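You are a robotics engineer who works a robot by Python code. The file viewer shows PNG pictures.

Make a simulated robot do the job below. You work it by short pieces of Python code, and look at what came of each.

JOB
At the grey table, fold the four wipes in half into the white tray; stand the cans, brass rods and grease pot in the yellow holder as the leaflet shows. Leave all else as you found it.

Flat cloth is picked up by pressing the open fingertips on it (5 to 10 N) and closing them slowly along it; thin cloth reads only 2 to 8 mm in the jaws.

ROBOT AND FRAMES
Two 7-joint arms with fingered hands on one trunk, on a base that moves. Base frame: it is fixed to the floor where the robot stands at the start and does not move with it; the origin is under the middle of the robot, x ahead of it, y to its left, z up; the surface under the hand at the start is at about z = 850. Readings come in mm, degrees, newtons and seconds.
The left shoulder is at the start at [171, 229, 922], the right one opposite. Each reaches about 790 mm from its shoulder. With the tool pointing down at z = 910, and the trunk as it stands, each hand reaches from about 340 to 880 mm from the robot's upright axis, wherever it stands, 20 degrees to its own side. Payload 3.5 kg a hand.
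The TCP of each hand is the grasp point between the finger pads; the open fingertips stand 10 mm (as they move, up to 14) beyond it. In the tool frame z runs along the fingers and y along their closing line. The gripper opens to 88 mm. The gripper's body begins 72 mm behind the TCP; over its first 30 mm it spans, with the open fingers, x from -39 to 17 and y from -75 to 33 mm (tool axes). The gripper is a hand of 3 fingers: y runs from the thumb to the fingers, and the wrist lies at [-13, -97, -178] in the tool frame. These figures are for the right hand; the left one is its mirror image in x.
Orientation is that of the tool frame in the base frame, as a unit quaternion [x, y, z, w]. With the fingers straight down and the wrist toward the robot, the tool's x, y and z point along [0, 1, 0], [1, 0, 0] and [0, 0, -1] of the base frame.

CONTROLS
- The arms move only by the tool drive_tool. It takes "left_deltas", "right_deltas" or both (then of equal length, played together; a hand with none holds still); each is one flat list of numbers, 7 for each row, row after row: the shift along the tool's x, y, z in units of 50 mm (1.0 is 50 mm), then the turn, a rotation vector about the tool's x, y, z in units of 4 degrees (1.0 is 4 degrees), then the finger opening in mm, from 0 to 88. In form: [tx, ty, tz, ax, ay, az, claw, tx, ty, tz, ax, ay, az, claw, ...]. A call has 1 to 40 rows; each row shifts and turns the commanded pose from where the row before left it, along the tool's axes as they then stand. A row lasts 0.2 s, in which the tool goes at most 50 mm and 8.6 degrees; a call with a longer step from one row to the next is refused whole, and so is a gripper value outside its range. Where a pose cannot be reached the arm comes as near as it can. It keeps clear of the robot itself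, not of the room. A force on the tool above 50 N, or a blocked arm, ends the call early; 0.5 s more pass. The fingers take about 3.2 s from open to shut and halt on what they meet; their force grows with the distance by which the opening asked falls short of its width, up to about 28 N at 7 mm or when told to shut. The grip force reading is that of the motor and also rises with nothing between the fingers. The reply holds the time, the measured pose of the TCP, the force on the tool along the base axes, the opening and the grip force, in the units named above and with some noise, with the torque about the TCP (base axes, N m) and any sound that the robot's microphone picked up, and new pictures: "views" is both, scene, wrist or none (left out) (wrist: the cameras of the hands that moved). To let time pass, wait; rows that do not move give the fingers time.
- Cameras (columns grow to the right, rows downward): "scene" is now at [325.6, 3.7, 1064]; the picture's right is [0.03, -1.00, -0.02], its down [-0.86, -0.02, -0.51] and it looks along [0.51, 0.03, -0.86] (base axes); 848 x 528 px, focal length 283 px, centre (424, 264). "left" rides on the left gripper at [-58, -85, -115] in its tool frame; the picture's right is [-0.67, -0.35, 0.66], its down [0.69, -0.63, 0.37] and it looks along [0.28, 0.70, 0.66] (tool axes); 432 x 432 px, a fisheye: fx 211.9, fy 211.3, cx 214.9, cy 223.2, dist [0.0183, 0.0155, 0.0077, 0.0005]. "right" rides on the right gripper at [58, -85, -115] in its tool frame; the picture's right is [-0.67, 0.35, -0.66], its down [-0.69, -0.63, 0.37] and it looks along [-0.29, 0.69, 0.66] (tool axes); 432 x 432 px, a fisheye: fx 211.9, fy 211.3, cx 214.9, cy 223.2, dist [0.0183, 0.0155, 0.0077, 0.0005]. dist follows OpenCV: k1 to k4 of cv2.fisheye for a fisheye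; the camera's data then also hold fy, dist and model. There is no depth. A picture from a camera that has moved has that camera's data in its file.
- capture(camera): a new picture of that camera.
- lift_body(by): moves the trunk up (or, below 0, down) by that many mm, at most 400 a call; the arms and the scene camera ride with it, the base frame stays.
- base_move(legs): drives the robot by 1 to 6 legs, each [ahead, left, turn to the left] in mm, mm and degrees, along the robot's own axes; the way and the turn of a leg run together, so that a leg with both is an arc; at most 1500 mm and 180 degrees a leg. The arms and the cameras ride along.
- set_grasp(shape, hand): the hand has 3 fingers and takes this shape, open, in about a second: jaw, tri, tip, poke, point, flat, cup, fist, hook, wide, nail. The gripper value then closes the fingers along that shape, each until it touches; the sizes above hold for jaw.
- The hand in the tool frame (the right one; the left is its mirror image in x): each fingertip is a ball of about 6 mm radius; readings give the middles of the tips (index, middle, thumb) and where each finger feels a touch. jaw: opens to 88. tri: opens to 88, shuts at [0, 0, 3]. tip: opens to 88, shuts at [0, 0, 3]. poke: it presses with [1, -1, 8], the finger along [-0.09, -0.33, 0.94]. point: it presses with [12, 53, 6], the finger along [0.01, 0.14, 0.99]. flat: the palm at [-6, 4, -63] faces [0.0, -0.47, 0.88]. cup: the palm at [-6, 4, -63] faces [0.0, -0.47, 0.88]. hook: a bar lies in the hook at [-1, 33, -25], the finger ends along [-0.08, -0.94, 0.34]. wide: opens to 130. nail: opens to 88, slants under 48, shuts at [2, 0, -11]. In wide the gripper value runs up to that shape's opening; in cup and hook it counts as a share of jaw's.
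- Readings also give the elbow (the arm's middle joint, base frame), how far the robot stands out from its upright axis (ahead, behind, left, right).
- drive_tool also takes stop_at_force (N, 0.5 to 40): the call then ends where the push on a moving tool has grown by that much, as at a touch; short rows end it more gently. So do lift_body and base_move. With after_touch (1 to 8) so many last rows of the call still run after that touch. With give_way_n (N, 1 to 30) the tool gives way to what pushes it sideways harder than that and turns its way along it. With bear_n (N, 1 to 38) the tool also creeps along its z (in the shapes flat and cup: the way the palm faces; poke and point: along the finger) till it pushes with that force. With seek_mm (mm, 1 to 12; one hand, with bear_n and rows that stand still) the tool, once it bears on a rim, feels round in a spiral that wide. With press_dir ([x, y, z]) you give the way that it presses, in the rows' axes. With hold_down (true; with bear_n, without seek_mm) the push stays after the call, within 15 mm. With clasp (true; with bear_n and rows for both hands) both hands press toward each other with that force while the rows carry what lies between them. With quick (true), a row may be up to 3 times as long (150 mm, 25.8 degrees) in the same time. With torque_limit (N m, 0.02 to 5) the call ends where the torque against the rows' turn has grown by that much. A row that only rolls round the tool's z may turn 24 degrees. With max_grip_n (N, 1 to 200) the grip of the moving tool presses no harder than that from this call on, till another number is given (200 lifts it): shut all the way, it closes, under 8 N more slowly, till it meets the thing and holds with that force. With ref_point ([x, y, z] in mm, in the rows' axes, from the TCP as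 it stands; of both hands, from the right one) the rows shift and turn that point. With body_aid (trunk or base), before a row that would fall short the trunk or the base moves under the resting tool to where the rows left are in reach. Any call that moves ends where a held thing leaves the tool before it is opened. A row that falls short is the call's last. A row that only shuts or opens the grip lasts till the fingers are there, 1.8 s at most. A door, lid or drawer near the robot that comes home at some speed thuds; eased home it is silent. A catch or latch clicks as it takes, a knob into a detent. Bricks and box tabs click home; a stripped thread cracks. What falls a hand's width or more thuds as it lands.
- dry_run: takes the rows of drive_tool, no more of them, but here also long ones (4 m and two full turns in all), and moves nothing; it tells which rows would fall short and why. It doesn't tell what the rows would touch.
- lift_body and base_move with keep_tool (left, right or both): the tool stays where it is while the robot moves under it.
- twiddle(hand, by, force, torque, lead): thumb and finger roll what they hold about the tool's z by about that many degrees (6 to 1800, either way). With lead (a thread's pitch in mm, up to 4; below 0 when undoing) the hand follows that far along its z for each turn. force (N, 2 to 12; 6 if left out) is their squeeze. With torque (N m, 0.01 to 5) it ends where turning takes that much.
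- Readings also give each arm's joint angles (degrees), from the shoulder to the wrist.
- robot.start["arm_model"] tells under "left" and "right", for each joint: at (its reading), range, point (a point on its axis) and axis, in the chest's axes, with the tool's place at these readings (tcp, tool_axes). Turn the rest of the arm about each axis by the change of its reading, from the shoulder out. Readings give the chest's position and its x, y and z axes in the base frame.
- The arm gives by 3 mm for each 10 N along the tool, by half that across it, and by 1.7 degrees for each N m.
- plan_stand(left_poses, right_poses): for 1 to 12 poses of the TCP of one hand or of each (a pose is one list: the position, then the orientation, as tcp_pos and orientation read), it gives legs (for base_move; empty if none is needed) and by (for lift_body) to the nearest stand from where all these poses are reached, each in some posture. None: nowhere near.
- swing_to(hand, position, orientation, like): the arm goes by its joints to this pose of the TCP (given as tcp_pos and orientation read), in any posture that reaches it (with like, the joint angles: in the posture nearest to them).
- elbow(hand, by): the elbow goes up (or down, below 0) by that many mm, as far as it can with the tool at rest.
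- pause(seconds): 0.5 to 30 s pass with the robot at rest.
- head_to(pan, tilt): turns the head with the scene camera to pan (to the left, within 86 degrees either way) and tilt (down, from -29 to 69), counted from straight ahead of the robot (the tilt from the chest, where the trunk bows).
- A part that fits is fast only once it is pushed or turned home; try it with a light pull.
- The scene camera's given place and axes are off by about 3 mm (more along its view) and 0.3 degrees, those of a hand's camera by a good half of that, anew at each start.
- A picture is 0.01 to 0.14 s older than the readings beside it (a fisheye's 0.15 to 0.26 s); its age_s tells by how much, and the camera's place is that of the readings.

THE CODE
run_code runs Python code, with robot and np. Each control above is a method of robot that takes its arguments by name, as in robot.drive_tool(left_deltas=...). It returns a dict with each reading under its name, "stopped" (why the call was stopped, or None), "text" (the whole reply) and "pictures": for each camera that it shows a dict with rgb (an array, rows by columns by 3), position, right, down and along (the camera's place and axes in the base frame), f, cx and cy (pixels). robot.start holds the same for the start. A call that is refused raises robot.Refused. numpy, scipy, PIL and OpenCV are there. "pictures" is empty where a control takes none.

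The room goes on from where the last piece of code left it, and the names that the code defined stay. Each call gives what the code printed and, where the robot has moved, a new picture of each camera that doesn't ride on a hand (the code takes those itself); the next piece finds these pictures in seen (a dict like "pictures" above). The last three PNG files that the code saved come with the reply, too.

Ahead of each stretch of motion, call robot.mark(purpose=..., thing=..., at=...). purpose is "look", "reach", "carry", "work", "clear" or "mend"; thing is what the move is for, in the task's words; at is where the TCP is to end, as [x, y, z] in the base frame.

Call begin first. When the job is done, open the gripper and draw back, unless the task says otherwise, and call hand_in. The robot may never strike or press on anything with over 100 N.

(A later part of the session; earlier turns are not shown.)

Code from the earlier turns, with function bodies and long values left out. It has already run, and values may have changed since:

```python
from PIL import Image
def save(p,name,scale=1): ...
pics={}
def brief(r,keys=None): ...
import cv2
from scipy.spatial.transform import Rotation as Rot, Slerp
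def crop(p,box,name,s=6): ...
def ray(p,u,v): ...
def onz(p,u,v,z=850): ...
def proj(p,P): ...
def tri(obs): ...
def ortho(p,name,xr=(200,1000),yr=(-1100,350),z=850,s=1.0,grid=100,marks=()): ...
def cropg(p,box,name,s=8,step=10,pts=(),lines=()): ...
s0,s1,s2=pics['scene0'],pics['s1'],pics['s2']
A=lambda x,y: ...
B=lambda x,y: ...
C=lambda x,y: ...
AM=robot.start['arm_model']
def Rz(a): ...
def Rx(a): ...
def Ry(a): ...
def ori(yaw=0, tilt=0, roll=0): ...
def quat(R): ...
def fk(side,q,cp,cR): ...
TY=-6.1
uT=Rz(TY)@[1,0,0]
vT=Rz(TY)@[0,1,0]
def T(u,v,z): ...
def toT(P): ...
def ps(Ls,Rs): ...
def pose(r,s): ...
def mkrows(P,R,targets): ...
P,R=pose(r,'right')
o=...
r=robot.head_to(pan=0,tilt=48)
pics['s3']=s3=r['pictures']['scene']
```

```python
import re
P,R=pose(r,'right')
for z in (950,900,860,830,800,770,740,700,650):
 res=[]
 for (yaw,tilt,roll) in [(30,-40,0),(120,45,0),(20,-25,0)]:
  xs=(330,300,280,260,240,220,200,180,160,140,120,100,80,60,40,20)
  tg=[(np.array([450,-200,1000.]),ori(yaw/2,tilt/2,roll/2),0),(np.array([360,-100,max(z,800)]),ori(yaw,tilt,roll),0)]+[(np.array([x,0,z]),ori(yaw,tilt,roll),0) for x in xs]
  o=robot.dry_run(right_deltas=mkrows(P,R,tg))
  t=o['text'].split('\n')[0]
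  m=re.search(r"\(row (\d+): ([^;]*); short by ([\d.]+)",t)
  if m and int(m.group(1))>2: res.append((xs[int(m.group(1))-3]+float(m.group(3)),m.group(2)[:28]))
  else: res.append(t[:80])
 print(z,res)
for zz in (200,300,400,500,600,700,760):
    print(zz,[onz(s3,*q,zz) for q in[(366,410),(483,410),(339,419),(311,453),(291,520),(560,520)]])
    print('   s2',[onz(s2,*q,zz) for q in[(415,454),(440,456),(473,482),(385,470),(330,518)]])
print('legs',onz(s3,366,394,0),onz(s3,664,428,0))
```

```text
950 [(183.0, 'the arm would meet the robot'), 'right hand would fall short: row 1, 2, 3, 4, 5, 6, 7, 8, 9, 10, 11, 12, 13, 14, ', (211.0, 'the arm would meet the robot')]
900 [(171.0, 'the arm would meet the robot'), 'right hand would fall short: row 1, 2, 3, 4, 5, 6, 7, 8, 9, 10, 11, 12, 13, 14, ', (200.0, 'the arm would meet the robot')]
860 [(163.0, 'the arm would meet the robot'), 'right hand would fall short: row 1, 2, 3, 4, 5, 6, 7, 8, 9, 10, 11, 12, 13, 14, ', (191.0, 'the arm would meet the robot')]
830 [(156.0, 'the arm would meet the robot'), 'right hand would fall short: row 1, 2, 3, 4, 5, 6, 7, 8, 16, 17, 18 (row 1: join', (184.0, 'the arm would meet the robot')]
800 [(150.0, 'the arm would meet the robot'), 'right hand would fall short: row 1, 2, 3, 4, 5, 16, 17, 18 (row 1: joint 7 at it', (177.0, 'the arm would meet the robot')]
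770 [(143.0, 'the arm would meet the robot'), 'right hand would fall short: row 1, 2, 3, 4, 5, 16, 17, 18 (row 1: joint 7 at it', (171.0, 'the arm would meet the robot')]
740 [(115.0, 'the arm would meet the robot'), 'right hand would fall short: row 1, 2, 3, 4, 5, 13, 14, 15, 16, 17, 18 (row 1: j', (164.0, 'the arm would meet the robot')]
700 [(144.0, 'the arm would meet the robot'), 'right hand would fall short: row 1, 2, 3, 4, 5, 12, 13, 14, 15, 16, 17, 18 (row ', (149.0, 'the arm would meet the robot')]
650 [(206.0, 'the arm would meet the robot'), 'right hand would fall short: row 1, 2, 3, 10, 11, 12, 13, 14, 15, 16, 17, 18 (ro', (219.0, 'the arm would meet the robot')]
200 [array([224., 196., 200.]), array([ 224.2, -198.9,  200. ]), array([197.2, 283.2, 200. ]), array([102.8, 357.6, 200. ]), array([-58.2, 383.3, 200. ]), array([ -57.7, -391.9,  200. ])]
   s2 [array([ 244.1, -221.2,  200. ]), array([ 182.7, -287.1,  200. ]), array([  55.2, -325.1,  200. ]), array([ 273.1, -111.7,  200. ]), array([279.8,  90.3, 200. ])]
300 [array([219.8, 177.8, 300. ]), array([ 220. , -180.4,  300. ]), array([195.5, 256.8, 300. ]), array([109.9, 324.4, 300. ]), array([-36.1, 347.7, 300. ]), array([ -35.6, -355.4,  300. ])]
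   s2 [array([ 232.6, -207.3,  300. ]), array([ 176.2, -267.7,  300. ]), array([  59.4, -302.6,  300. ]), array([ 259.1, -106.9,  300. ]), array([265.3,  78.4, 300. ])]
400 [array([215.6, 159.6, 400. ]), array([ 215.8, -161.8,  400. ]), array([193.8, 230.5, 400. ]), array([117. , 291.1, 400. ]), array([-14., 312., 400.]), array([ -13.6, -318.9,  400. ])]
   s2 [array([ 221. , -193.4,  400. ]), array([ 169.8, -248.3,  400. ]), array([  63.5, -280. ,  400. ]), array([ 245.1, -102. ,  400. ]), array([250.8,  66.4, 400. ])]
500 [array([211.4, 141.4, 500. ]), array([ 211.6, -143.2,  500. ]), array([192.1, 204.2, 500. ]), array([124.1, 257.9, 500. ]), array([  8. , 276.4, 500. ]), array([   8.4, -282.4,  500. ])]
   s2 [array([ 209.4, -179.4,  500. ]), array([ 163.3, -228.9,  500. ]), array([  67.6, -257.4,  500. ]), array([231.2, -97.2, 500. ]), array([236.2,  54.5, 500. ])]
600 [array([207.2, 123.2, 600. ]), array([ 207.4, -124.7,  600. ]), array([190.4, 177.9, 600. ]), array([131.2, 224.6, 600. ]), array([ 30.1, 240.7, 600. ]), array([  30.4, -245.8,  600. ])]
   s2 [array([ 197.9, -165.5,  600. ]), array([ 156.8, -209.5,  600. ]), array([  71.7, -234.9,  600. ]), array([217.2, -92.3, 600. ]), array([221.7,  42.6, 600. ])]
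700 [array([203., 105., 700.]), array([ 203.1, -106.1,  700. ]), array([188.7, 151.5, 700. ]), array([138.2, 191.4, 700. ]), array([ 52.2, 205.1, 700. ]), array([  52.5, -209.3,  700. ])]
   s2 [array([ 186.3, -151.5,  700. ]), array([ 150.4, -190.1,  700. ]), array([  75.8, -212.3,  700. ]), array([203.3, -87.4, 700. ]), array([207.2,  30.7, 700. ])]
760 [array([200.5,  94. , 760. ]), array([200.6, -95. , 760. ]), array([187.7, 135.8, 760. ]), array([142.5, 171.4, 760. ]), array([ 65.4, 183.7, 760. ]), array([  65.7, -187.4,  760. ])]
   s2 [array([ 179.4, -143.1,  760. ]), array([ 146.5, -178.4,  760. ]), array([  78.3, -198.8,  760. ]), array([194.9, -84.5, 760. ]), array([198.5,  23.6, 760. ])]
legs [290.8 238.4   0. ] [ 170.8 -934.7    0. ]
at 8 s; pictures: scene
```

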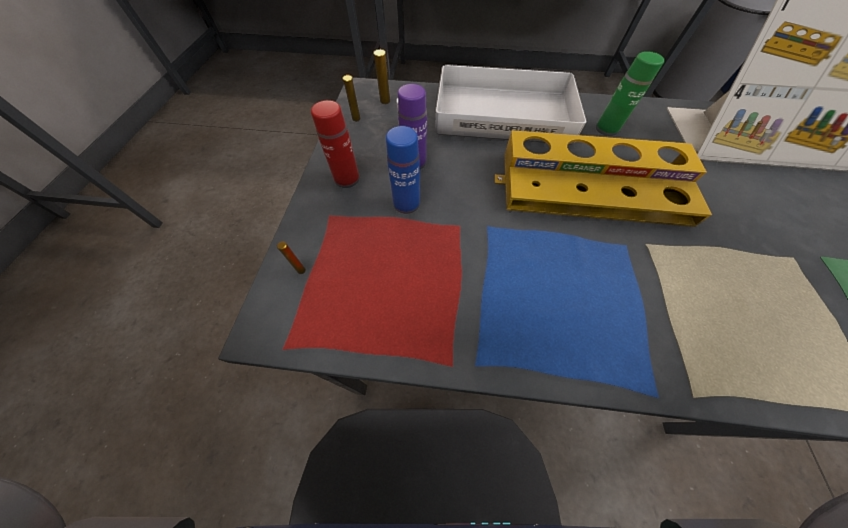

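```python
np.set_printoptions(precision=2,suppress=True,linewidth=170)
def wipe_geom(p,seed,z=852,half=190,tol=14,show=None):
    xr=(seed[0]-half,seed[0]+half); yr=(seed[1]-half,seed[1]+half); s=2
    im=ortho(p,None,xr,yr,z,s,grid=0)
    f=cv2.GaussianBlur(im.astype(np.float32),(0,0),1.2)+4
    ch=f/f.sum(2,keepdims=True)*255
    c=np.median(ch[half*s-60:half*s+60,half*s-60:half*s+60].reshape(-1,3),0)
    g=np.array([85.,85,85])
    d=c-g; t=((ch-g)@d)/(d@d); res=np.linalg.norm(ch-g-t[...,None]*d,axis=2)
    m=((t>0.5)&(res<tol)).astype(np.uint8)
    m=cv2.morphologyEx(m,cv2.MORPH_OPEN,np.ones((5,5),np.uint8))
    n,lab=cv2.connectedComponents(m); m=(lab==lab[half*s,half*s]).astype(np.uint8)
    cnt=max(cv2.findContours(m,cv2.RETR_EXTERNAL,cv2.CHAIN_APPROX_NONE)[0],key=len)[:,0,:]
    W=np.stack([xr[1]-cnt[:,1]/s,yr[1]-cnt[:,0]/s],1)
    cen=W.mean(0); cor=[]
    for sx,sy in[(1,1),(1,-1),(-1,-1),(-1,1)]:
        dv=sx*uT[:2]+sy*vT[:2]; cor.append(W[np.argmax((W-cen)@dv)])
    cor=np.array(cor)
    a=(cor[0]+cor[1]-cor[2]-cor[3]); b=(cor[0]+cor[3]-cor[1]-cor[2])
    yaw=(np.degrees(np.arctan2(a[1],a[0]))+np.degrees(np.arctan2(-b[0],b[1])))/2
    ys,xs=np.nonzero(cv2.fillPoly(np.zeros_like(m),[cnt],1)); cm=np.array([xr[1]-ys.mean()/s,yr[1]-xs.mean()/s])
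    if show:
        cv2.polylines(im,[cnt],True,(255,255,0),1); Image.fromarray(im).save(show)
    return dict(cor=cor,cen=cor.mean(0),cm=cm,yaw=yaw,lu=np.linalg.norm(a)/2,lv=np.linalg.norm(b)/2,W=W)
w=wipe_geom(s3,(390,72),show='w.png'); print({k:v for k,v in w.items() if k!='W'})
cropg(s3,(265,230,335,290),'a.png',12,5)
cropg(s0,(55,230,215,325),'b.png',8,10)

def smooth_path(P0,R0_,g0,wps,step=35,rstep=6.5,n=None,blend=40,ease=True):
    """wps: list of (P,R,g); returns list of poses, corners rounded, eased"""
    Ps=[np.array(P0,float)]+[np.array(w[0],float) for w in wps]; Rs=[R0_]+[w[1] for w in wps]; gs=[g0]+[w[2] for w in wps]
    seg=[max(np.linalg.norm(Ps[i+1]-Ps[i]),np.degrees(Rot.from_matrix(Rs[i].T@Rs[i+1]).magnitude())*step/rstep,1e-3) for i in range(len(wps))]
    S=np.r_[0,np.cumsum(seg)]; L=S[-1]
    sl=Slerp(S,Rot.from_matrix(np.array(Rs))); Pa=np.array(Ps)
    def lin(s): return np.array([np.interp(s,S,Pa[:,k]) for k in range(3)])
    def pos(s):
        for i in range(1,len(S)-1):
            b=min(blend,seg[i-1]/2,seg[i]/2)
            if abs(s-S[i])<b:
                t=(s-S[i]+b)/(2*b); return (1-t)**2*lin(S[i]-b)+2*t*(1-t)*Pa[i]+t*t*lin(S[i]+b)
        return lin(s)
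    if n is None: n=int(np.ceil(L/step))+(2 if ease else 0)
    if ease and n>=4:
        v=np.ones(n); v[0]=v[-1]=0.3; v[1]=v[-2]=0.72
    else: v=np.ones(n)
    ss=np.cumsum(v)/v.sum()*L
    return [(pos(min(s,L)),sl(min(s,L)).as_matrix(),float(np.interp(s,S,gs))) for s in ss]
G={'left':88.,'right':88.}
def plan(left=None,right=None,start=None,**kw):
    d={k:v for k,v in(('left',left),('right',right)) if v}
    st={s:(start[s] if start else pose(r,s)) for s in d}
    n=kw.pop('n',None) or max(len(smooth_path(*st[s],G[s],d[s],**kw)) for s in d)
    return {s:smooth_path(*st[s],G[s],d[s],n=n,**kw) for s in d}
def torows(pl): return {s+'_deltas':mkrows(*pose(r,s),pl[s]) for s in pl}
def dry(pl):
    o=robot.dry_run(**torows(pl)); print('DRY',len(next(iter(pl.values()))),'rows:',' | '.join(l for l in o['text'].split('\n') if 'fingertips' not in l)[:700]); return o
def show(r,sides=('left','right')):
    print('t',r['clock'],'stopped',r['stopped'],'base',r['robot x, y, heading'],'chest',r['chest position'],'travel',r['trunk travel left (down, up)'])
    for s in sides:
        P,R=pose(r,s)
        print(' ',s,P,'T',toT(P),'z-axis',R[:,2],'F',r[s+'_contact_force'],'open',r[s+'_opening'],'grip',r[s+'_finger_force'],'elbow',r[s+'_elbow'],'q',r[s+'_joint angles'])
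    for k in r:
        if not(k.startswith(('left_','right_')) and k.split('_',1)[1] in('tcp_pos','orientation','contact_force','torque','opening','finger_force','shape','fingertips','joint angles','elbow')) and k not in('stopped','text','clock','pictures','robot x, y, heading','chest position','chest axes','trunk travel left (down, up)','stands out','head pan, tilt'):
            print('  ',k,':',r[k])
def run(pl,**kw):
    global r
    r=robot.drive_tool(**torows(pl),**kw)
    for s in pl: G[s]=pl[s][-1][2]
    return r
def pinch_pts(w,dl=97,dr=100):
    e=Rz(w['yaw'])@[0,1,0]; c=np.r_[(w['cen']+w['cm'])/2,0]
    return c+e*dl,c-e*dr
pL,pR=pinch_pts(w,94,103); print(pL,pR)
Rw=ori(w['yaw'])
up=lambda p,z:np.array([p[0],p[1],z])
pl=plan(left=[(up(pL,1000),Rw,50),(up(pL,860),Rw,50)],right=[(up(pR,1000),Rw,50),(up(pR,860),Rw,50)])
dry(pl)
```

```text
{'cor': array([[526. , 180. ],
       [501. , -64.5],
       [253. , -39. ],
       [276.5, 207. ]]), 'cen': array([389.12,  70.88]), 'cm': array([393.05,  68.21]), 'yaw': np.float64(-5.83548462521967), 'lu': np.float64(250.13121556495102), 'lv': np.float64(246.44598799737034)}
[400.65 163.05   0.  ] [380.62 -32.93   0.  ]
DRY 15 rows: left hand would fall short: row 11, 12, 13, 14 (row 11: joint 4, 6 at its end (1 is at the shoulder); short by 34.0 mm and 0.0 degrees; another posture of the arm reaches the last pose; with body_aid the robot looks for a place from which the rows are in reach)
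at 8 s; pictures: scene, w.png, a.png, b.png
```

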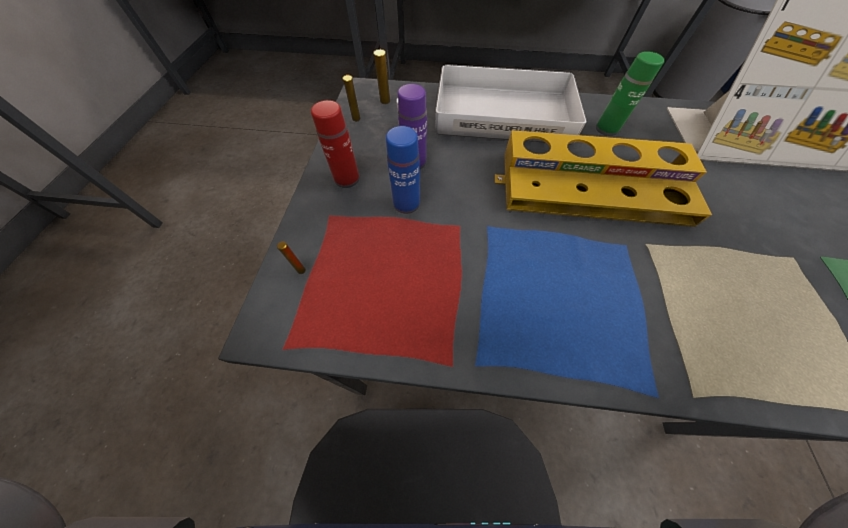

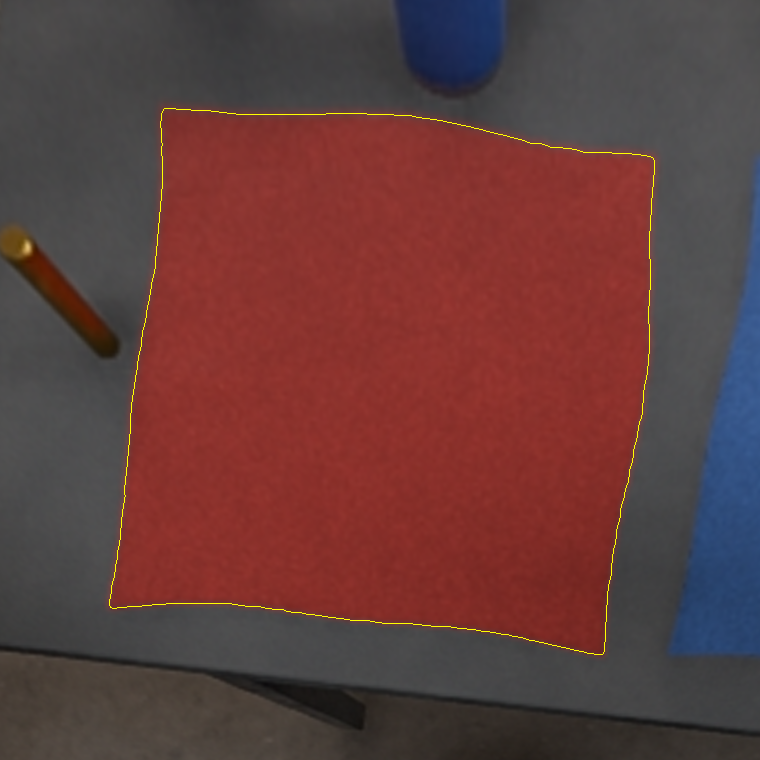

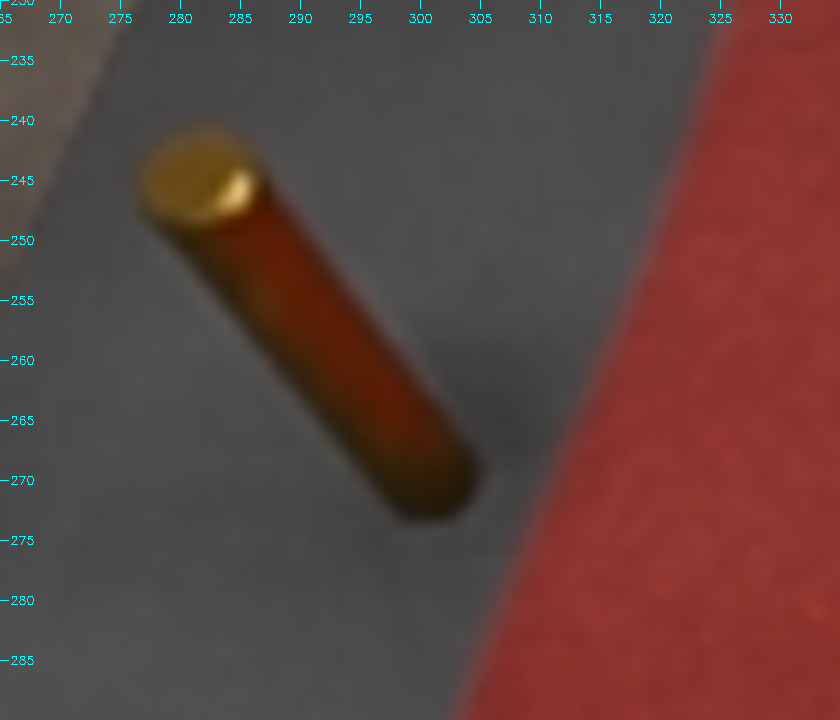

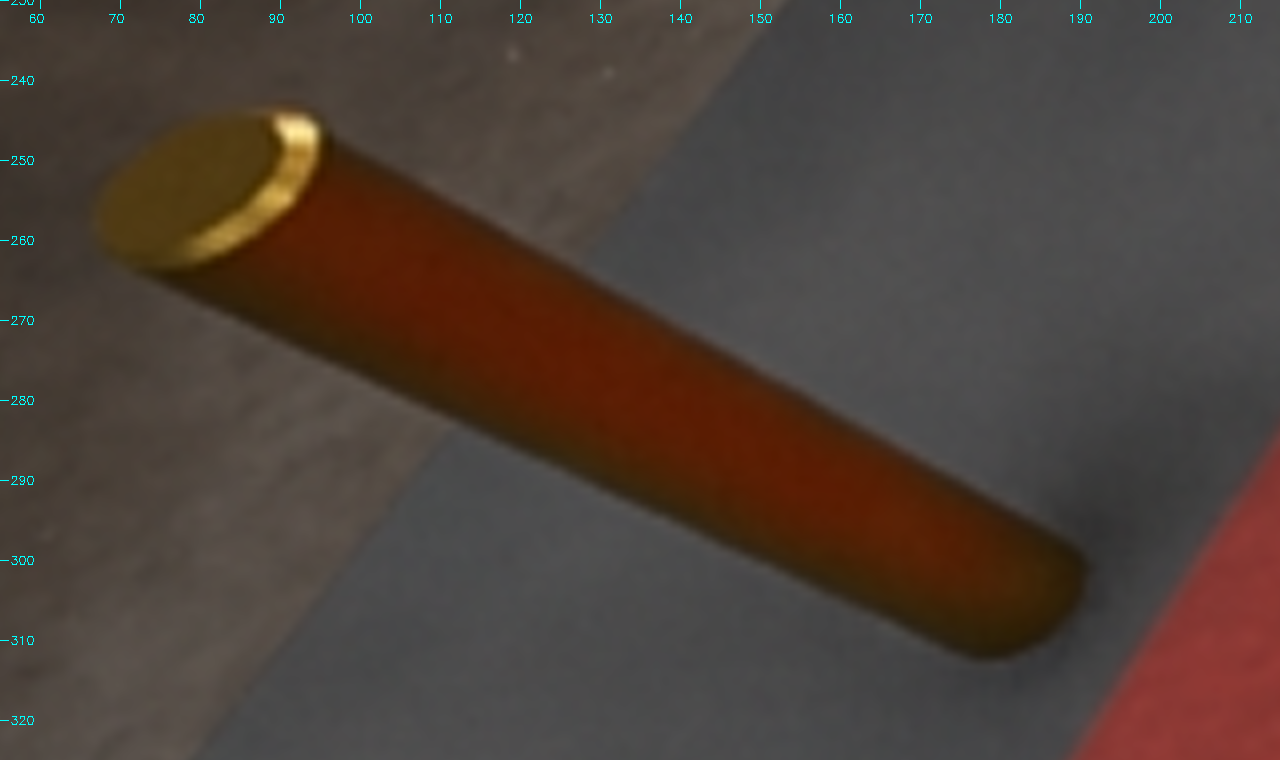

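```python
from scipy.optimize import least_squares
def rotm(a,t):
    K=np.array([[0,-a[2],a[1]],[a[2],0,-a[0]],[-a[1],a[0],0]]); return np.eye(3)+np.sin(t)*K+(1-np.cos(t))*K@K
AMn={s:dict(p=np.array(AM[s]['point']),a=np.array(AM[s]['axis'])/np.linalg.norm(AM[s]['axis'],axis=1)[:,None],at=np.array(AM[s]['at']),rg=np.array(AM[s]['range']),tcp=np.array(AM[s]['tcp']),ax=np.array(AM[s]['tool_axes']).T) for s in AM}
def fk(side,q,cp,cR):
    m=AMn[side]; R=cR.copy(); t=np.array(cp,float); pts=np.zeros((7,3)); axs=np.zeros((7,3)); d=np.radians(np.asarray(q)-m['at'])
    for i in range(7):
        p=m['p'][i]; pts[i]=R@p+t; axs[i]=R@m['a'][i]
        Ri=rotm(m['a'][i],d[i]); t=R@(p-Ri@p)+t; R=R@Ri
    return R@m['tcp']+t,R@m['ax'],pts,axs
def chest_at(bx,by,hd,lift=150):
    ph=np.interp(lift,[0,150,250,310],[28.4,12.37,5.4,2.])
    loc=np.array([-27.6+302.6*np.sin(np.radians(ph)),0,644+lift+302.6*np.cos(np.radians(ph))])
    return Rz(hd)@loc+[bx,by,0],Rz(hd)@Ry(ph)
def ik(side,P,R,cp,cR,q0,iters=150,k=0.5):
    m=AMn[side]; q=np.array(q0,float); mid=m['rg'].mean(1); hw=(m['rg'][:,1]-m['rg'][:,0])/2
    for it in range(iters):
        p,Rt,pts,axs=fk(side,q,cp,cR)
        e=np.r_[P-p,200*Rot.from_matrix(R@Rt.T).as_rotvec()]
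        J=np.vstack([np.cross(axs,p-pts).T,200*axs.T])
        Ji=J.T@np.linalg.inv(J@J.T+100*np.eye(6))
        mg=np.minimum(q-m['rg'][:,0],m['rg'][:,1]-q)
        g=-np.sign(q-mid)*np.exp(-mg/15)*k*(1 if it<iters-15 else 0)
        dq=Ji@e+(np.eye(7)-Ji@J)@g*0.2
        n=np.abs(dq).max()
        if n>0.2: dq*=0.2/n
        q=np.clip(q+np.degrees(dq),m['rg'][:,0],m['rg'][:,1])
    p,Rt,pts,axs=fk(side,q,cp,cR)
    err=np.linalg.norm(np.r_[P-p,200*Rot.from_matrix(R@Rt.T).as_rotvec()])
    mg=np.minimum(q-m['rg'][:,0],m['rg'][:,1]-q)
    return q,err,mg,pts
qL=r['left_joint angles']
cp,cR=chest_at(0,0,0)
print(cp,cR[:,2])
for x in (380,420,460,500):
  for z in (860,950,1080):
    q,e,mg,pts=ik('left',np.array([x,97,z]),ori(),cp,cR,qL)
    print(x,z,q.round(),round(e,1),mg.min().round(),mg.argmin()+1,'elbow',pts[3].round())
for x,z,t in((380,1080,30),(450,1080,30),(600,1080,30),(810,1080,30),(810,970,25),(760,920,20),(715,880,12)):
    q,e,mg,pts=ik('left',np.array([x,97,z]),ori(0,t),cp,cR,qL)
    print(x,z,t,q.round(),round(e,1),mg.min().round(),mg.argmin()+1,'elbow',pts[3].round(),'wrist',pts[5].round())
```

```text
[  37.22    0.   1089.58] [0.21 0.   0.98]
380 860 [  89.   53.  -84.  144.   82. -118.  151.] 5.2 0.0 4 elbow [ 358.  383. 1085.]
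380 950 [ 115.   61.  -87.  144.   98. -104.  147.] 16.1 0.0 4 elbow [ 337.  381. 1207.]
380 1080 [ 130.   68.  -75.  137.  126. -107.  132.] 0.0 7.0 4 elbow [ 288.  397. 1270.]
420 860 [  88.   55.  -82.  138.   79. -110.  140.] 0.0 6.0 4 elbow [ 353.  391. 1087.]
420 950 [ 109.   62.  -82.  139.   96. -103.  137.] 0.0 5.0 4 elbow [ 339.  391. 1184.]
420 1080 [ 125.   67.  -74.  130.  121. -107.  126.] 0.0 14.0 4 elbow [ 301.  396. 1254.]
460 860 [  89.   56.  -81.  130.   77. -102.  130.] 0.0 14.0 4 elbow [ 353.  392. 1089.]
460 950 [ 105.   61.  -80.  131.   93. -101.  128.] 0.0 13.0 4 elbow [ 343.  393. 1169.]
460 1080 [ 121.   65.  -74.  123.  117. -106.  119.] 0.0 21.0 4 elbow [ 313.  392. 1240.]
500 860 [ 89.  55. -80. 121.  75. -96. 122.] 0.0 23.0 4 elbow [ 355.  388. 1088.]
500 950 [102.  60. -78. 123.  91. -98. 119.] 0.0 21.0 4 elbow [ 348.  390. 1157.]
500 1080 [ 118.   63.  -73.  115.  113. -105.  112.] 0.0 29.0 4 elbow [ 326.  385. 1227.]
380 1080 30 [ 142.   64.  -90.  144.  103. -118.  164.] 78.0 0.0 4 elbow [ 275.  368. 1308.] wrist [ 252.   95. 1221.]
450 1080 30 [ 120.   65.  -77.  144.   91. -121.  148.] 4.3 0.0 4 elbow [ 318.  390. 1234.] wrist [ 280.  109. 1187.]
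600 1080 30 [103.  59. -69. 115.  68. -98. 113.] 0.0 29.0 4 elbow [ 349.  385. 1164.] wrist [ 427.  110. 1186.]
810 1080 30 [105.  32. -67.  47.  58. -57.  67.] 0.0 45.0 4 elbow [ 395.  256. 1139.] wrist [ 637.  110. 1186.]
810 970 25 [ 97.  29. -71.  44.  54. -51.  70.] 0.0 42.0 4 elbow [ 397.  251. 1091.] wrist [ 647.  110. 1090.]
760 920 20 [ 92.  36. -72.  63.  53. -61.  82.] 0.0 59.0 2 elbow [ 390.  296. 1072.] wrist [ 608.  110. 1054.]
715 880 12 [ 89.  39. -74.  72.  60. -68.  86.] 0.0 62.0 2 elbow [ 385.  315. 1064.] wrist [ 583.  110. 1034.]
at 8 s; pictures: none, as the robot has not moved
```

```python
def leg_to(x,y,hd,cur=None):
    bx,by,h=cur if cur is not None else r['robot x, y, heading']
    d=(Rz(-h)@[x-bx,y-by,0])[:2]; th=np.radians(hd-h)
    V=np.eye(2) if abs(th)<1e-6 else np.array([[np.sin(th),-(1-np.cos(th))],[1-np.cos(th),np.sin(th)]])/th
    a=np.linalg.solve(V,d); return [float(a[0]),float(a[1]),float(hd-h)]
def base_to(u,v,hd=TY,**kw):
    global r
    p=T(u,v,0); r=robot.base_move(legs=[leg_to(p[0],p[1],hd)],**kw); 
    print('base now T',toT([*r['robot x, y, heading'][:2],0])[:2],r['robot x, y, heading'][2],'stopped',r['stopped'])
    return r
robot.mark(purpose="reach",thing="red wipe",at=[400,157,860])
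base_to(-70,102)
show(r)
pics['s4']=s4=r['pictures']['scene']
w=wipe_geom(s4,(390,72)); print({k:v for k,v in w.items() if k!='W'})
pL,pR=pinch_pts(w,87,103); print(pL,pR)
Rw=ori(w['yaw'])
pl=plan(left=[(up(pL,1000),Rw,50),(up(pL,860),Rw,50)],right=[(up(pR,1000),Rw,50),(up(pR,860),Rw,50)])
dry(pl)
```

```text
base now T [-71.73 106.58] -5.8 stopped None
t 10.2 stopped None base [-60.0, 113.6, -5.8] chest [-23.8, 105.3, 1090.1] travel [-171.0, 284.0]
  left [ 458.1  322.8 1270. ] T [ 421.2   369.65 1270.  ] z-axis [-0. -0. -1.] F [-0.2, 0.9, 0.8] open 87.6 grip 0.1 elbow [220.0, 524.0, 1273.0] q [134.2, 80.9, -70.4, 90.4, 139.6, -122.4, 83.6]
  right [ 390.8  -84.9 1221.9] T [ 397.61  -42.89 1221.9 ] z-axis [-0. -0. -1.] F [-0.9, -0.4, -1.6] open 87.6 grip 0.1 elbow [151.0, -319.0, 1301.0] q [141.5, 72.1, -80.4, 104.5, -116.1, 111.5, -152.5]
{'cor': array([[525.5, 179.5],
       [499.5, -64.5],
       [252.5, -38. ],
       [276.5, 207. ]]), 'cen': array([388.5,  71. ]), 'cm': array([392.65,  68.02]), 'yaw': np.float64(-6.025774943594282), 'lu': np.float64(249.46542846655126), 'lv': np.float64(245.77479529032263)}
[399.71 156.03   0.  ] [379.76 -32.92   0.  ]
DRY 16 rows: every row is in reach
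at 10 s; pictures: scene
```

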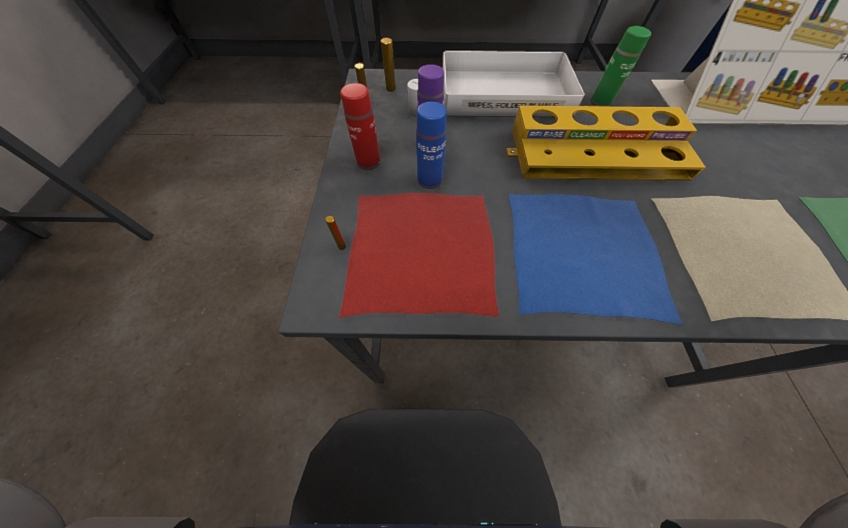

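```python
OP=44
robot.mark(purpose="reach",thing="red wipe",at=up(pL,862).tolist())
pl=plan(left=[(up(pL,1040),Rw,OP+8),(up(pL,955),Rw,OP)],right=[(up(pR,1040),Rw,OP+8),(up(pR,955),Rw,OP)],step=42)
dry(pl)
run(pl,views='both'); show(r)
print(r['left_fingertips'],r['right_fingertips'])
for c in r['pictures']: pics[c+'5']=r['pictures'][c]
def tips(r,s):
    P,R=pose(r,s); return [P+R@np.array(t) for t in r[s+'_fingertips']]
def two(r,name,s=2):
    ims=[cv2.resize(r['pictures'][c]['rgb'],None,fx=s,fy=s,interpolation=cv2.INTER_CUBIC) for c in('left','right') if c in r['pictures']]
    Image.fromarray(np.hstack(ims)).save(name)
two(r,'h.png')
cropg(r['pictures']['scene'],(250,0,600,330),'a.png',4,20,pts=tips(r,'left')+tips(r,'right'))
```

```text
DRY 11 rows: every row is in reach
t 13.5 stopped None base [-59.9, 113.4, -5.8] chest [-23.2, 104.3, 1090.1] travel [-171.0, 284.0]
  left [399.  155.  956.5] T [380.27 196.52 956.5 ] z-axis [-0. -0. -1.] F [-0.4, 2.3, 0.7] open 44.2 grip 0.1 elbow [317.0, 459.0, 1194.0] q [110.9, 61.4, -84.5, 133.2, 94.6, -98.5, 130.7]
  right [378.7 -33.6 956.9] T [380.13   6.83 956.9 ] z-axis [-0. -0. -1.] F [0.6, -1.0, 0.5] open 43.2 grip 0.1 elbow [233.0, -311.0, 1207.0] q [114.4, 62.1, -88.4, 133.7, -143.5, 95.1, -107.1]
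   left joints allow a turn about the tool's z of : [140.0, -80.0]
   right joints allow a turn about the tool's z of : [320.0, -50.0]
[[-5.0, 27.4, 3.1], [8.9, 27.9, 3.2], [0.8, -29.1, 2.7]] [[4.8, 28.1, 3.6], [-8.8, 28.2, 3.4], [0.1, -27.6, 2.1]]
at 14 s; pictures: scene, h.png, a.png
```

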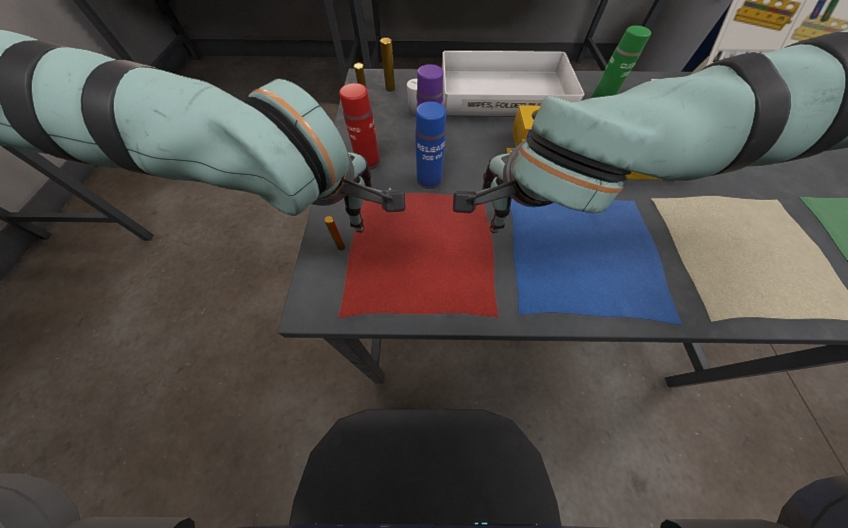

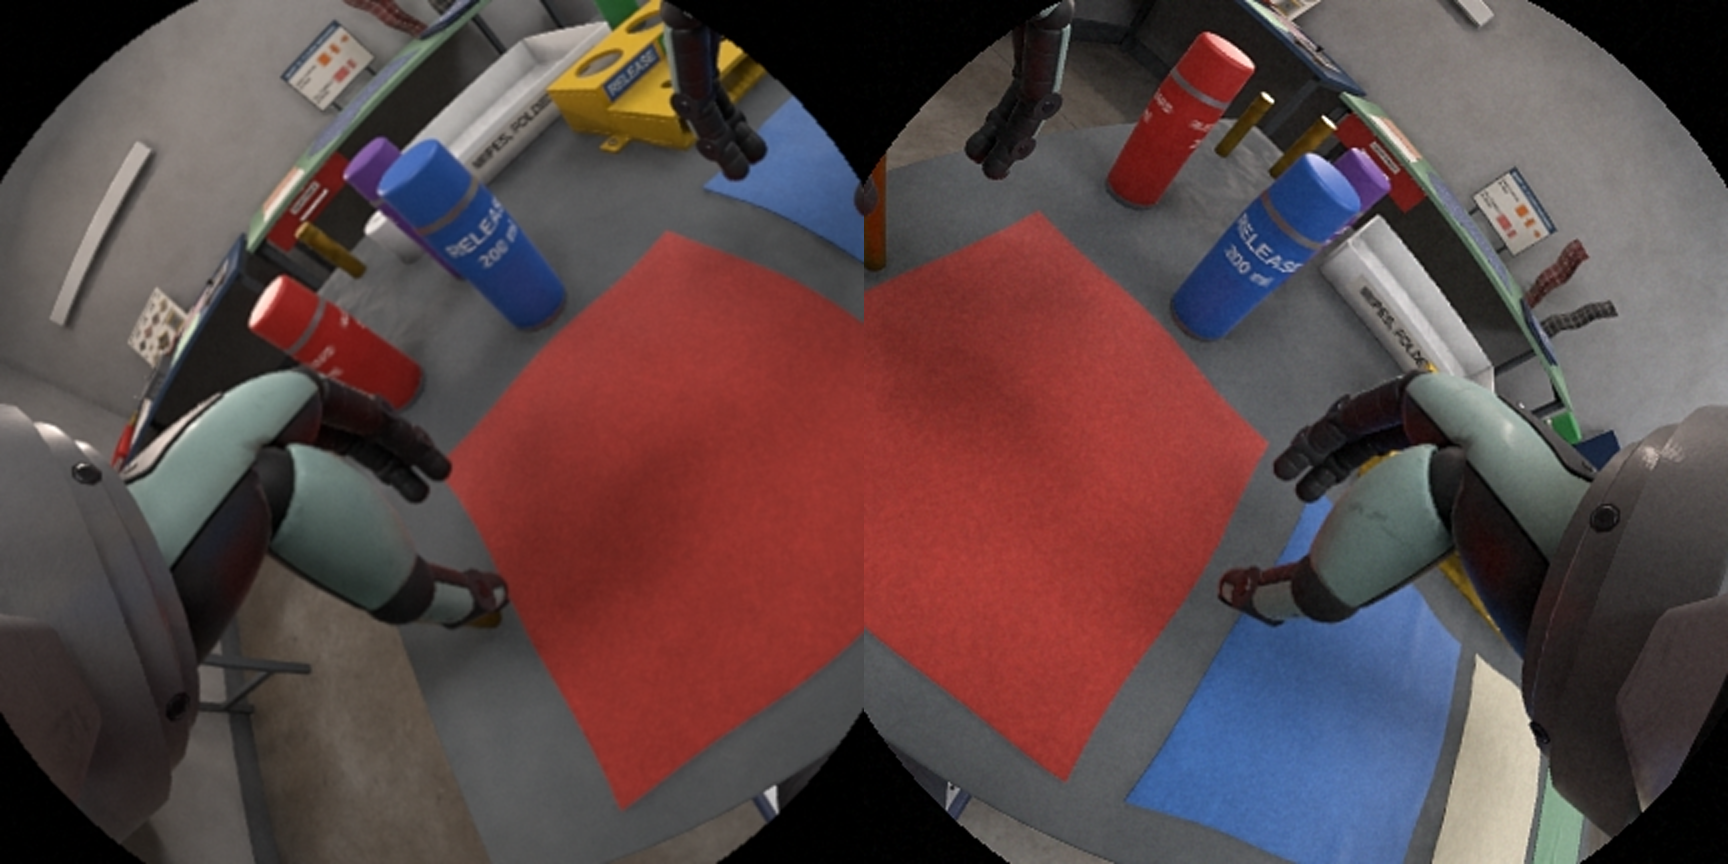

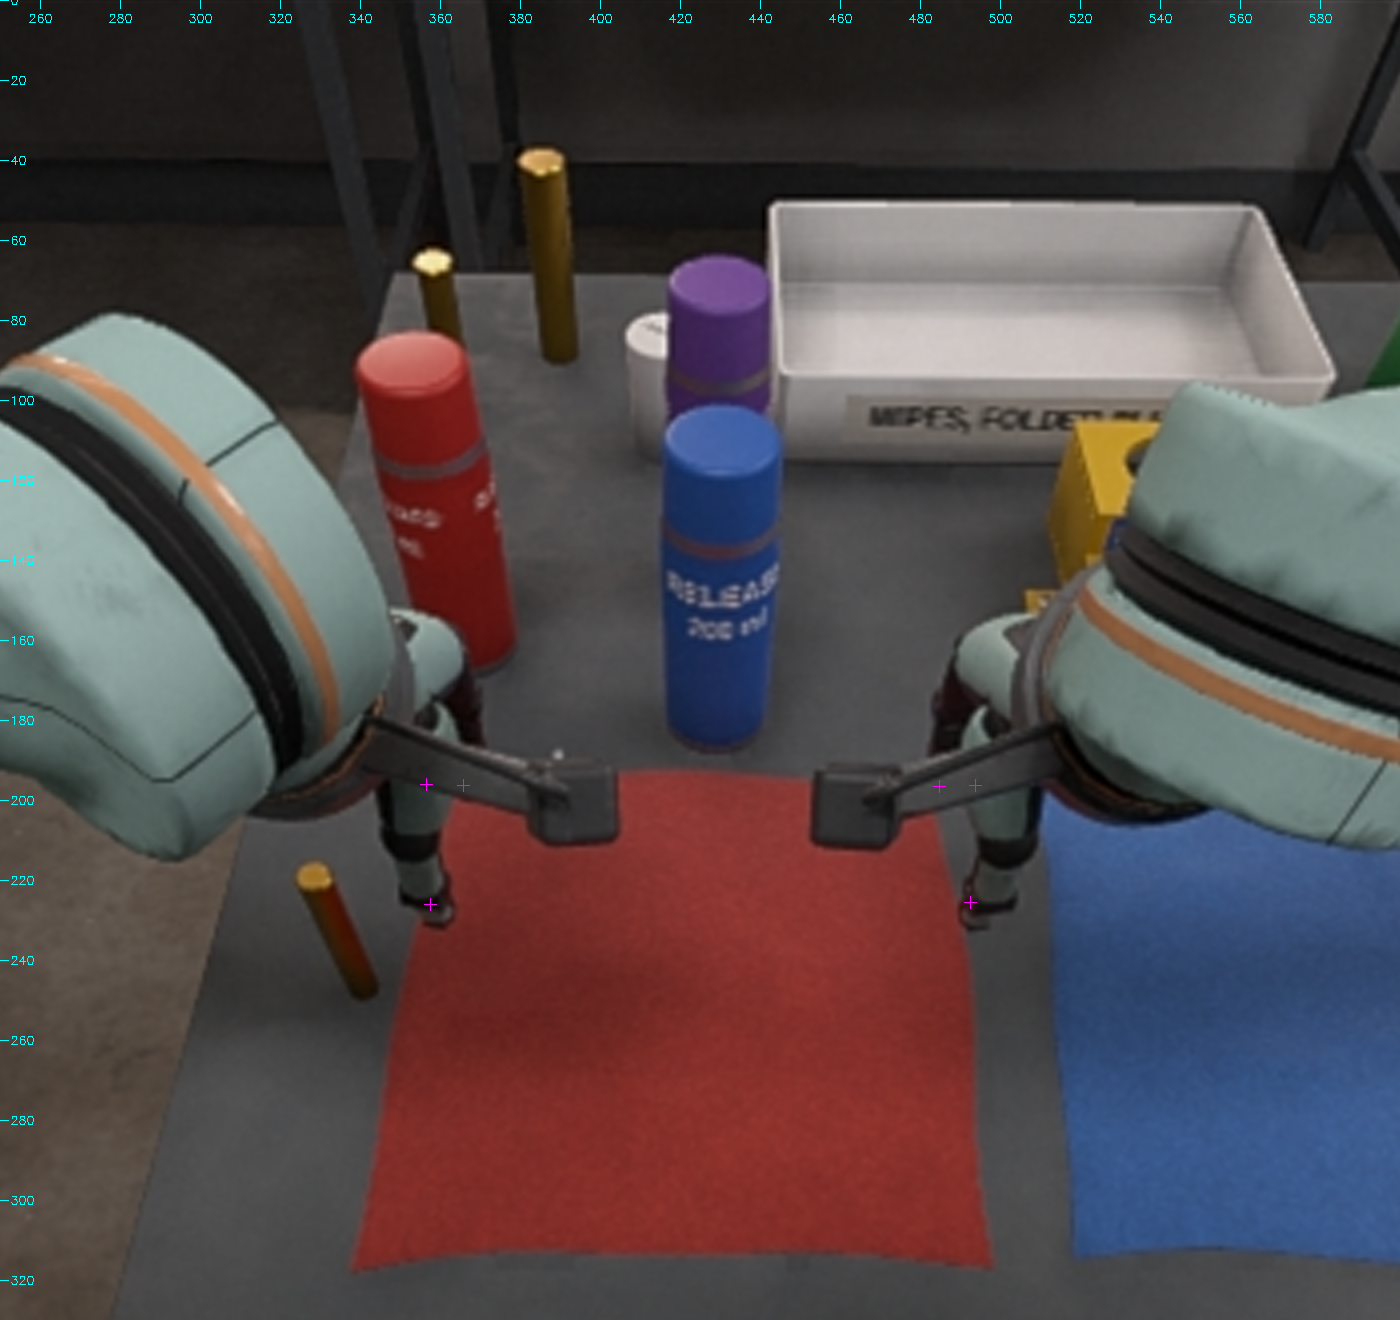

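```python
ims=[ortho(pics[c+'5'],None,xr=(220,600),yr=(-100,280),z=852,s=2,grid=50,marks=[tuple(x) for x in w['cor']]+[tuple(pL[:2]),tuple(pR[:2]),(408,209.5,6)]) for c in('left','right')]
Image.fromarray(np.hstack(ims)).save('a.png')
```

```text
at 14 s; pictures: a.png
```

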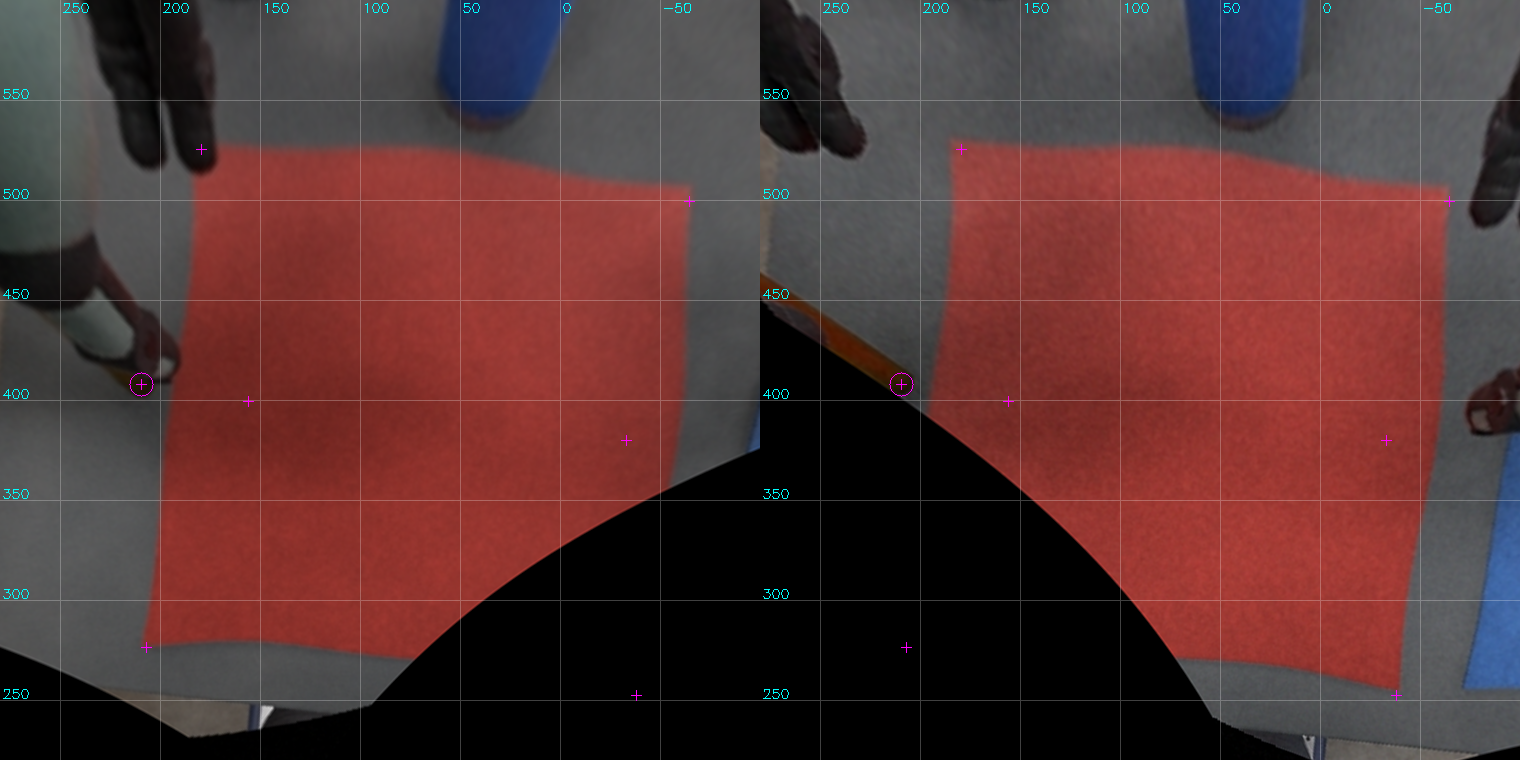

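```python
pL=pL+2.5*uT; pR=pR+2.5*uT
robot.mark(purpose="reach",thing="red wipe",at=up(pL,862).tolist())
pl=plan(left=[(up(pL,866),Rw,OP)],right=[(up(pR,866),Rw,OP)],step=30)
run(pl); show(r)
def pinch(op=44,bear=7,pre=3,**kw):
    global r
    gs=[op]*pre+list(np.arange(op-4,-0.1,-4))+[0]
    rows=[x for g in gs for x in [0,0,0,0,0,0,float(g)]]
    r=robot.drive_tool(left_deltas=rows,right_deltas=rows,bear_n=bear,**kw)
    G['left']=G['right']=0.
robot.mark(purpose="work",thing="red wipe",at=up(pL,860).tolist())
pinch(OP,7,views='both'); show(r)
print(r['left_fingertips'],r['right_fingertips'])
two(r,'h.png')
cropg(r['pictures']['scene'],(290,130,560,340),'a.png',5,20)
```

```text
t 15.1 stopped None base [-59.9, 113.4, -5.8] chest [-22.9, 104.3, 1090.1] travel [-171.0, 284.0]
  left [402.3 156.4 866.2] T [383.4  198.26 866.2 ] z-axis [-0. -0. -1.] F [-0.2, -0.3, 0.7] open 44.2 grip 0.0 elbow [334.0, 453.0, 1131.0] q [98.4, 56.4, -90.0, 132.0, 76.7, -96.5, 134.2]
  right [382.4 -33.2 865.6] T [383.76   7.62 865.6 ] z-axis [-0. -0. -1.] F [-0.8, -0.7, 2.2] open 43.2 grip 0.0 elbow [259.0, -301.0, 1153.0] q [104.3, 55.9, -96.5, 132.0, -159.3, 92.2, -98.5]
   left joints allow a turn about the tool's z of : [170.0, -30.0]
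   right joints allow a turn about the tool's z of : [310.0, -60.0]
t 21.9 stopped stopped in row 14 (left hand): the held thing left the tool; the commanded pose is now the measured one base [-60.0, 113.4, -5.8] chest [-23.5, 104.5, 1090.1] travel [-171.0, 284.0]
  left [403.1 157.2 860. ] T [384.11 199.14 860.  ] z-axis [ 0.01 -0.   -1.  ] F [1.2, 1.8, 6.1] open 0.0 grip 0.0 elbow [335.0, 453.0, 1125.0] q [97.3, 56.2, -90.3, 131.7, 75.0, -96.4, 134.4]
  right [383.4 -32.3 860.2] T [384.66   8.62 860.2 ] z-axis [ 0.01  0.   -1.  ] F [2.6, -1.2, 1.3] open 6.0 grip 28.4 elbow [260.0, -300.0, 1149.0] q [103.6, 55.4, -97.0, 131.6, -160.7, 92.0, -97.8]
   left_mean force : [1.91, 0.71, 5.88]
   right_mean force : [1.35, -0.41, 5.68]
   left joints allow a turn about the tool's z of : [60.0, -30.0]
   right joints allow a turn about the tool's z of : [310.0, -60.0]
   stopped in row 14 (left hand) : the held thing left the tool; the commanded pose is now the measured one
[[-4.9, 9.6, 2.8], [9.0, 6.7, 2.8], [0.3, -0.6, 2.2]] [[4.4, 9.0, 2.3], [-8.1, 7.2, 1.6], [1.6, -4.9, 0.2]]
at 22 s; pictures: scene, h.png, a.png
```

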